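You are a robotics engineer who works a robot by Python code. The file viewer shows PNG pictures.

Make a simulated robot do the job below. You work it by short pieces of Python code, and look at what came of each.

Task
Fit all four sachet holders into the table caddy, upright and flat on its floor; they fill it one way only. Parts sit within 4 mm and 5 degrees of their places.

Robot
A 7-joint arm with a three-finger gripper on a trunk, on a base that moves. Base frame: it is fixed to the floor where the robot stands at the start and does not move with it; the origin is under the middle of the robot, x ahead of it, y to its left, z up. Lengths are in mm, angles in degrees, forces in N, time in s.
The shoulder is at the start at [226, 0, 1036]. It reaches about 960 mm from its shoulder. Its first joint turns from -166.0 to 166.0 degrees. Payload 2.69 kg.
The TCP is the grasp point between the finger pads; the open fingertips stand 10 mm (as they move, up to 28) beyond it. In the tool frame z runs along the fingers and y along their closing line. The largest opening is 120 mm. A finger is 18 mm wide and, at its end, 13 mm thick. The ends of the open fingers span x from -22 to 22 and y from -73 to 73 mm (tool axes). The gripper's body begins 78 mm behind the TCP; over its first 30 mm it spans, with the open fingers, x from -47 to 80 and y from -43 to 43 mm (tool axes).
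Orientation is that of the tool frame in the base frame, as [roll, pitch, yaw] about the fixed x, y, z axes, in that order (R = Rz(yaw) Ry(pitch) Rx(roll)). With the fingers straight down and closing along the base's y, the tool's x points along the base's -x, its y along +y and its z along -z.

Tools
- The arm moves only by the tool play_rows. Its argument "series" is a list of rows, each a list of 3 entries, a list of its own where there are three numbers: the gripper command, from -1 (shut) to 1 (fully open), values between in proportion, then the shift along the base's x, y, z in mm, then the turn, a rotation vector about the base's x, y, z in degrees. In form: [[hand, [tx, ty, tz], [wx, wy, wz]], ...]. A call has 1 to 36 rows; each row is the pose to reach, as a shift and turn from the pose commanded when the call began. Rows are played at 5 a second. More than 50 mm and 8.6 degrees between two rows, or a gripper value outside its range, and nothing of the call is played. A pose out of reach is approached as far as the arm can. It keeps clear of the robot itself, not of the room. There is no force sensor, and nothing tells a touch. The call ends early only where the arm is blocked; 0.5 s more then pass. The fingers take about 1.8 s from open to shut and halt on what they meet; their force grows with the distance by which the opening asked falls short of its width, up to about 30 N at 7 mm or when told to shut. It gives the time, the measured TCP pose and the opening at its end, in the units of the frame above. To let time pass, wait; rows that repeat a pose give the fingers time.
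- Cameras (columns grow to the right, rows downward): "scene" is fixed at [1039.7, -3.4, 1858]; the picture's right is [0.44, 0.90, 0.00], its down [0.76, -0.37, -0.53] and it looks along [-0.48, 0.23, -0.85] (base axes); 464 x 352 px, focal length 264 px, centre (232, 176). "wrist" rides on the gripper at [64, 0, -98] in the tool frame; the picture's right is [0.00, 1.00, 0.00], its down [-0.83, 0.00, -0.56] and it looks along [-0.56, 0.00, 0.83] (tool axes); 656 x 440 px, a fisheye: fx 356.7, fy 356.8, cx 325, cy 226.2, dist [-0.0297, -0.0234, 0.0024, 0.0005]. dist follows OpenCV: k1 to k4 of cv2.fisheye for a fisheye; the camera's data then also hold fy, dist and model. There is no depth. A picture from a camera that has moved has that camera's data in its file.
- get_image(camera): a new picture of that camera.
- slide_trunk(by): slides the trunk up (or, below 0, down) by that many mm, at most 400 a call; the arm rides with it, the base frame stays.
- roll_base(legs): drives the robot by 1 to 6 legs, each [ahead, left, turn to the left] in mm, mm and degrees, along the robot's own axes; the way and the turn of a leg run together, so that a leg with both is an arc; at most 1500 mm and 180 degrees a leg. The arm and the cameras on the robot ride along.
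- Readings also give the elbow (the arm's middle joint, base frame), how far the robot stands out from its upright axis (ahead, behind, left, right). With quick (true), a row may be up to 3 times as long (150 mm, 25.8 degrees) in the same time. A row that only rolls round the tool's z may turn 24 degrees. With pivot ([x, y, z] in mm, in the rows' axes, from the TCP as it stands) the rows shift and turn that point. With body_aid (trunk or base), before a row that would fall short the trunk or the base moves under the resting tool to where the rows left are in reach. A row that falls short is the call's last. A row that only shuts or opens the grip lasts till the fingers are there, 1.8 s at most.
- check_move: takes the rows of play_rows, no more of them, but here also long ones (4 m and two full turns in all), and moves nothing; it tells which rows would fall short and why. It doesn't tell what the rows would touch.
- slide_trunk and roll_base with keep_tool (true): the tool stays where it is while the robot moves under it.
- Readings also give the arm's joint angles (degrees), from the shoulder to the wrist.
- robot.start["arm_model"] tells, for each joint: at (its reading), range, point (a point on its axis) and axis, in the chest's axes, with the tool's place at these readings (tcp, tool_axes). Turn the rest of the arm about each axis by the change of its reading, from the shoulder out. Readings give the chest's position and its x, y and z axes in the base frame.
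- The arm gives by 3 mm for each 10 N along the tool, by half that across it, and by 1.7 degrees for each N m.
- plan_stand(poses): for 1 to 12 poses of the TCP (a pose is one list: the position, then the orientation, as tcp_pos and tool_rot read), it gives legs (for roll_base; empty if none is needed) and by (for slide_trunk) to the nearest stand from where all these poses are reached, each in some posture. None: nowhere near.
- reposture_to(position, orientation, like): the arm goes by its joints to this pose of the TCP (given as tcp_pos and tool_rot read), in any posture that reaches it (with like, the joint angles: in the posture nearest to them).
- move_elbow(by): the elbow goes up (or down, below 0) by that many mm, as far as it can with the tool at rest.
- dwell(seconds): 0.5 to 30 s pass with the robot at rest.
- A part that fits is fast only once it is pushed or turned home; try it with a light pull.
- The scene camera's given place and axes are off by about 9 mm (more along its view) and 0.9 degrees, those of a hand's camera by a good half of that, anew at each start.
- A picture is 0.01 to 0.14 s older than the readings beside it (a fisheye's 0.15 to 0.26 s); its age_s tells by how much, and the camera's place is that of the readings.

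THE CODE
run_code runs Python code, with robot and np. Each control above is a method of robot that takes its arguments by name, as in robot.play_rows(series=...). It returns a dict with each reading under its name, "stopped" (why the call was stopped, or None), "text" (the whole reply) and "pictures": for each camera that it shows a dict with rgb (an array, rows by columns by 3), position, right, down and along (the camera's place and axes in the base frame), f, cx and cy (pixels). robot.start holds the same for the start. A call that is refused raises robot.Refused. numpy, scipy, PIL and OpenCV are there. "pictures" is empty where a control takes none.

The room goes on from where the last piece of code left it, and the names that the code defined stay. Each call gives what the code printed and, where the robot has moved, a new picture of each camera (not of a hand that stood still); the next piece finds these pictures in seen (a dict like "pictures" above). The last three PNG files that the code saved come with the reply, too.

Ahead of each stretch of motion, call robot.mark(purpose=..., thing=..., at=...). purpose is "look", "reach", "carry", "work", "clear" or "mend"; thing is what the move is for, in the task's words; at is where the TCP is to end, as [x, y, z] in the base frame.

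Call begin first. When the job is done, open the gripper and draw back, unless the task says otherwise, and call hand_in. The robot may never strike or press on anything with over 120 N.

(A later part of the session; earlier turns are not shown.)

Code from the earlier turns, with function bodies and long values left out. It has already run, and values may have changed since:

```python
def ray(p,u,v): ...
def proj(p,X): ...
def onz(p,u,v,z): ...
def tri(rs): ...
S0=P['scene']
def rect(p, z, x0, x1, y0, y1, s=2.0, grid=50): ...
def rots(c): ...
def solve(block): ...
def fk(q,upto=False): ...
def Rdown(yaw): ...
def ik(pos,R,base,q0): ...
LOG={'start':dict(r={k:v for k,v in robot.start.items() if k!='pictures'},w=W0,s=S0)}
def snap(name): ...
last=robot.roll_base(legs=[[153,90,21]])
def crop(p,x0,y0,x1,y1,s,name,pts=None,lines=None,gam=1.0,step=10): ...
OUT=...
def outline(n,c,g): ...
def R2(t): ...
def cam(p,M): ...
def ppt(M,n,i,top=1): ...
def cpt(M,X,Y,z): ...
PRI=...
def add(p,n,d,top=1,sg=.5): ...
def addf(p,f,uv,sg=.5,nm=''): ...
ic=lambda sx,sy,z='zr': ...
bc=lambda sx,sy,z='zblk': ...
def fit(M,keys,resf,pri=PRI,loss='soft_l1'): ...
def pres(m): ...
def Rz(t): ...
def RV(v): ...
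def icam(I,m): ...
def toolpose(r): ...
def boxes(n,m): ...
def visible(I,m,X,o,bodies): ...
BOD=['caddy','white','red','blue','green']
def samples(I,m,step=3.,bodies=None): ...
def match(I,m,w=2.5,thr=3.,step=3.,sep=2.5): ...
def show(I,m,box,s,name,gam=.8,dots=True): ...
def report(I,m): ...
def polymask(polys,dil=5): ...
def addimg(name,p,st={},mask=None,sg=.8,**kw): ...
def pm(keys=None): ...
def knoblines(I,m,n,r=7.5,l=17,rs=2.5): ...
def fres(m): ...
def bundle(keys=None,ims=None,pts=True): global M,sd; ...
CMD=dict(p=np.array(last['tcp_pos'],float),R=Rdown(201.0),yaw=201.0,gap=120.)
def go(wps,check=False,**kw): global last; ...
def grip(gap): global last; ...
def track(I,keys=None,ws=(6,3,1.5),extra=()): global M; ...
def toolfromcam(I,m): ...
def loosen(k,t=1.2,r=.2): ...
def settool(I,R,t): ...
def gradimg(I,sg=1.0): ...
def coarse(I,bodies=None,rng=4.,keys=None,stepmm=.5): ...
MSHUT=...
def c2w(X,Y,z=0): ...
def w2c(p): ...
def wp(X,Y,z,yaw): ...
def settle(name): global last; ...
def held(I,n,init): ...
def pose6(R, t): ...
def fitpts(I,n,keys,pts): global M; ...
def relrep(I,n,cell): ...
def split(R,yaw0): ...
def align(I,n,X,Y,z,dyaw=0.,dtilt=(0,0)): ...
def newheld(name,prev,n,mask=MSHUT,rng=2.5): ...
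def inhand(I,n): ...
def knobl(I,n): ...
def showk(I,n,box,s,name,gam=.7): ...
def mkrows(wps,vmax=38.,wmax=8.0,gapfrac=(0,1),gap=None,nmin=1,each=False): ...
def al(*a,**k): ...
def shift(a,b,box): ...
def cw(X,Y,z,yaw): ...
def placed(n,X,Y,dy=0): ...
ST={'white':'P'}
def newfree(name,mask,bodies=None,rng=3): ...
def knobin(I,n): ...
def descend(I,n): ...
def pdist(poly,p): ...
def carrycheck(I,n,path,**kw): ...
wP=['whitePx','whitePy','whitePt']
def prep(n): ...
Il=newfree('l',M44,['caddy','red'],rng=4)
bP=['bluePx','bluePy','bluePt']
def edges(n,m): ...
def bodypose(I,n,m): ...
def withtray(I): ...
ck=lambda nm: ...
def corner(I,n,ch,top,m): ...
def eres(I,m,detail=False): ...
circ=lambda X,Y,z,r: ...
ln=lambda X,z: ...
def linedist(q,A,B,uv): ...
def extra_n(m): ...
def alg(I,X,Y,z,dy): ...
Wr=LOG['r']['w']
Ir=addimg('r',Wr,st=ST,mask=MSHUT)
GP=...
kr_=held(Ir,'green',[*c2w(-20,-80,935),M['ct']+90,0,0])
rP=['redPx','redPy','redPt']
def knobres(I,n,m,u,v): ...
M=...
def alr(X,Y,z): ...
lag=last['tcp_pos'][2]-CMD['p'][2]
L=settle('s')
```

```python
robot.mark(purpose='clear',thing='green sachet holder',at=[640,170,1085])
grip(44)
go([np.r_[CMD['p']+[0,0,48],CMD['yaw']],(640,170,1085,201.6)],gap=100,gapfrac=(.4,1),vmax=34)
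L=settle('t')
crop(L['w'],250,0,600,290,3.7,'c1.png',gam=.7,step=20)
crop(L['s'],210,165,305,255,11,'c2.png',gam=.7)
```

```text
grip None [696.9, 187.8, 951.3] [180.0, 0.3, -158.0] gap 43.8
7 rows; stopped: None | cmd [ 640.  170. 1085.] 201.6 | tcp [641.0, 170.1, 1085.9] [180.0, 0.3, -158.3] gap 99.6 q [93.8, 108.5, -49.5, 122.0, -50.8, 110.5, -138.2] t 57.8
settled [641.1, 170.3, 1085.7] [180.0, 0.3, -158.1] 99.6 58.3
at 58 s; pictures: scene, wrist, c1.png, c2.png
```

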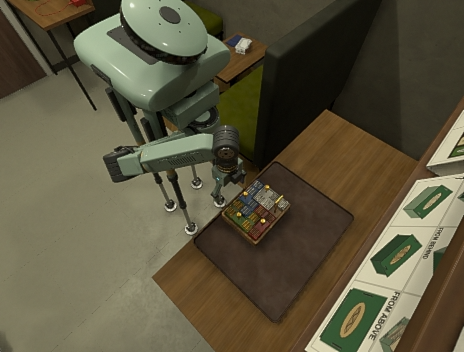

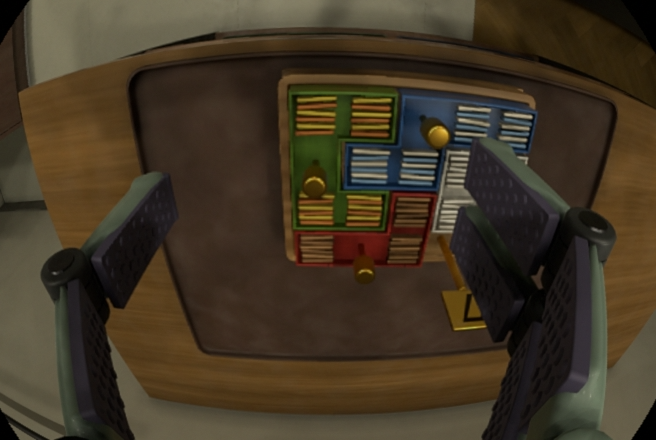

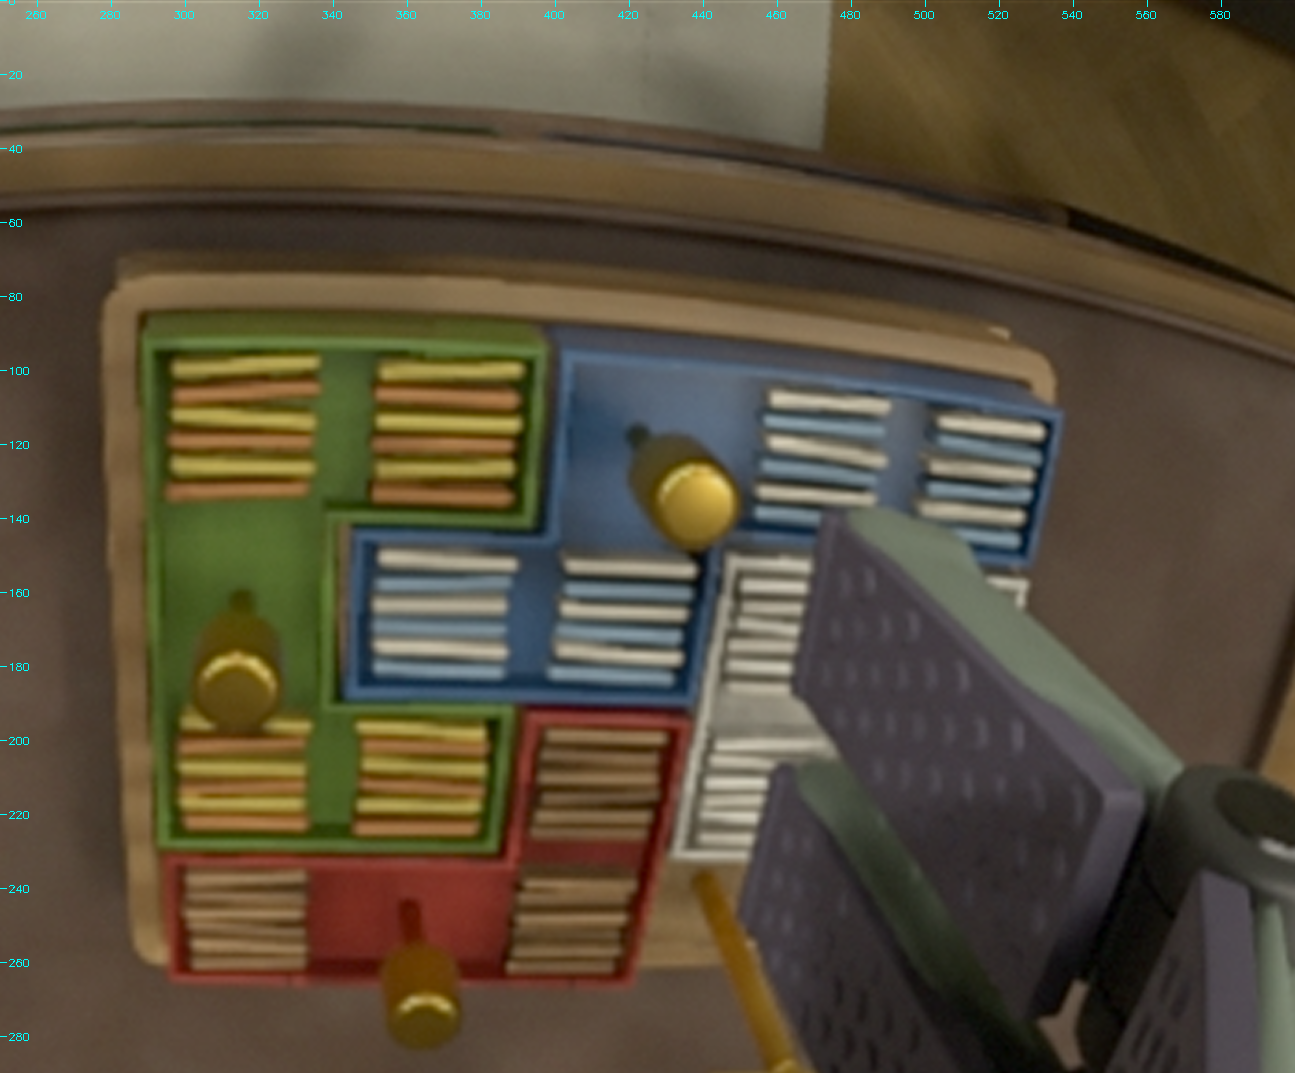

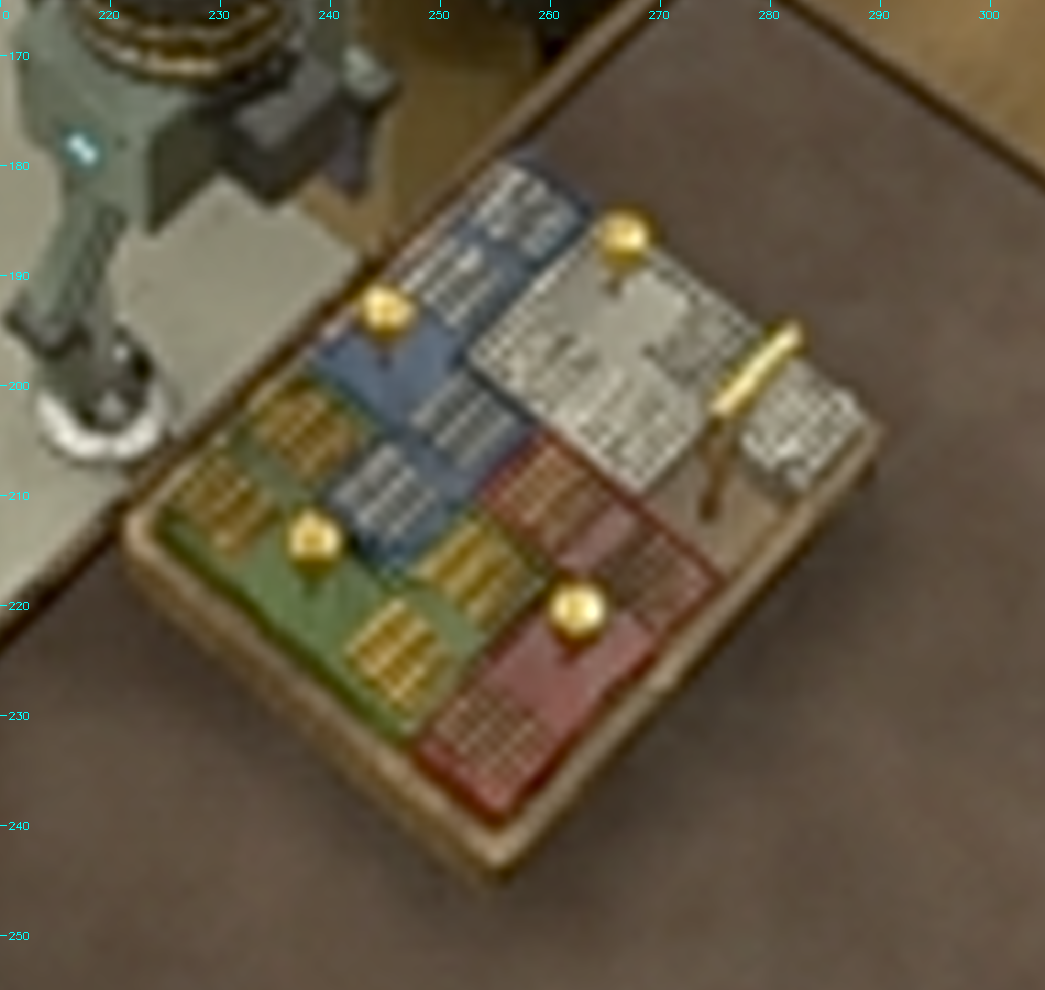

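```python
placed('green',-20.5,-80.4);ST['green']='P'
M100=polymask([[(163,172),(179,213),(122,308),(108,302),(130,440),(62,440),(40,265),(75,248),(135,178)],[(472,138),(510,143),(570,208),(615,225),(610,330),(605,440),(478,440),(508,335),(450,245),(462,206),(464,187)]],4)
It=addimg('t',LOG['t']['w'],st=ST,mask=M100);loosen('t',1.2,.2);It['skip']={('tray','y1')};It['bodies']=['caddy','tray']
print(coarse(It,rng=3));track(It,ws=(2.5,1.5))
It['bodies']=BOD+['tray'];gP=['greenPx','greenPy','greenPt']
It['pts']=[('green','A',1,(288.5,90.5)),('green','B',1,(293,230.5)),('green','C',1,(385,231.5)),('red','F',1,(295.5,265.5)),('red','A',1,(421.5,266.5)),('blue','A',1,(537.3,110.3)),('blue','E',1,(343.3,189.5)),('white','C',1,(431,233))]
track(It,ws=(1.5,1.),extra=wP+bP+rP+gP+['zp'])
for n,cell in dict(white=(-.5,2),blue=(-1.5,0),red=(1.5,-1),green=(-.5,-2)).items(): prep(n);print('    place',np.round(np.array(cell)*M['c'],1))
report(It,M);print('floor',M['zf'])
show(It,M,(265,60,550,290),4.4,'c1.png',dots=False)
# height of the tray's surface, from the caddy's foot, against the holders' visible lower edge on the tray
q=icam(Il,M);a=2*M['c']+M['m']+M['wt'];b=2.5*M['c']+M['m']+M['wt']
crop(Il['p'],20,120,110,230,9,'c2.png',gam=.55,lines=[proj(q,[c2w(a,Y,z) for Y in np.linspace(-b,0,30)]) for z in (M['zb'],M['zb']-2.5)])
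print(shift(S0['rgb'],LOG['t']['s']['rgb'],(244,238,266,248)))
```

```text
(np.float64(3.727703192955022), array([ 1.5, -2. , -1. ]))
white placed at [-19.31  81.09] yaw 0.44 zp 876.44
    place [-20.1  80.4]
blue placed at [-60.87   1.05] yaw 0.1 zp 876.44
    place [-60.3   0. ]
red placed at [ 60.21 -39.48] yaw -0.23 zp 876.44
    place [ 60.3 -40.2]
green placed at [-20.74 -80.44] yaw 0.18 zp 876.44
    place [-20.1 -80.4]
t caddy ri0:-0.2(3) ri3:-0.3(78) ro0:-0.0(55) ro1:-0.4(8) ro2:-0.5(2) ro3:0.4(75)
t white t0:0.1(5) t1:0.1(2) t2:0.2(5)
t red t0:0.6(2) t1:0.1(12) t2:-0.0(10) t3:-0.5(7) t4:0.8(3) t5:0.2(13) v1:-0.6(1)
t blue t0:0.1(41) t1:-0.0(15) t2:-0.5(14) t3:0.1(7) t4:-0.1(16) t6:0.0(4) t7:-0.1(12) v0:-0.1(1) v1:0.3(1) v3:-0.3(1)
t green t1:-0.1(7) t2:0.1(9) t3:-0.1(1) t4:-0.4(3) t5:0.0(15) t6:0.1(14) t7:-0.1(34) v0:0.1(1) v7:-0.7(1)
t tray y0:0.0(56) x1:-0.0(91) x0:0.0(148)
floor 874.1674307863359
(array([-0.67,  0.69], dtype=float32), 0.707)
at 58 s; pictures: c1.png, c2.png
```

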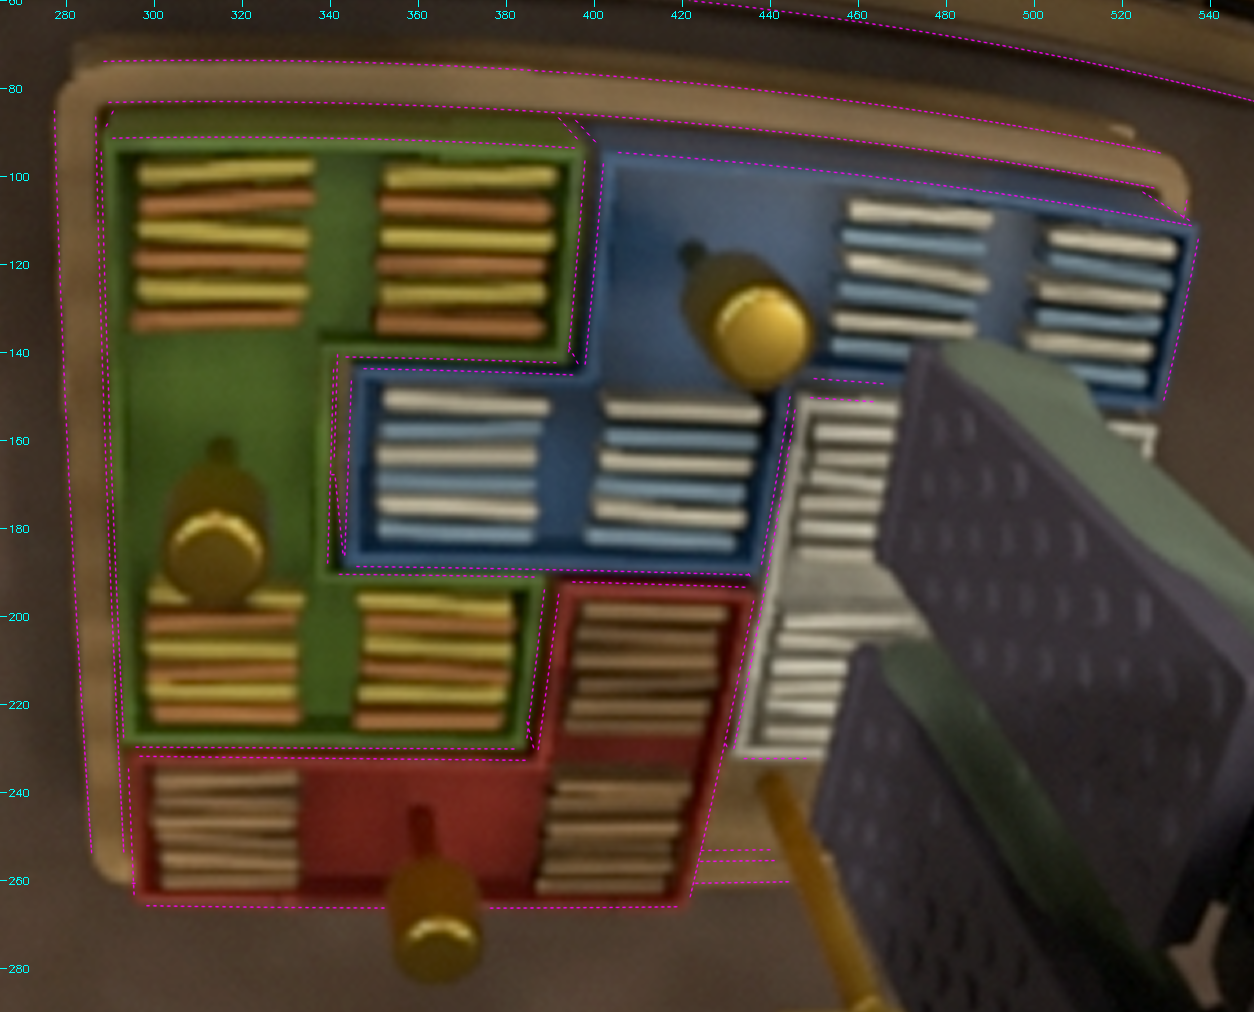

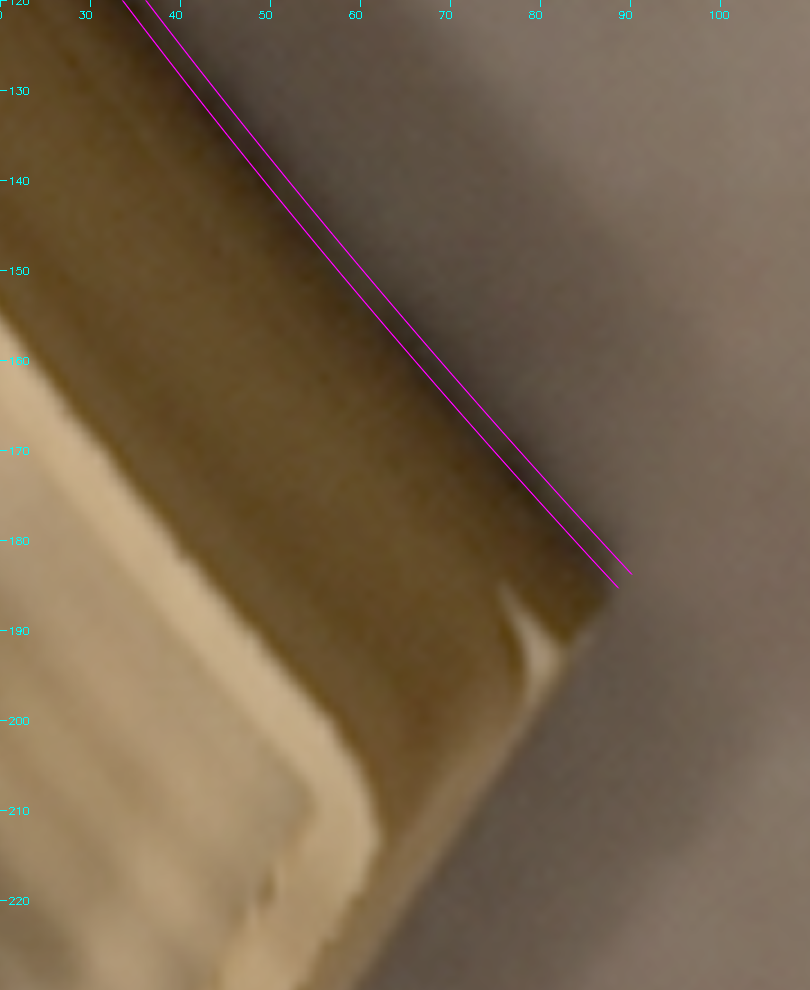

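Request:
hand_in()

```text
Handed in.
```

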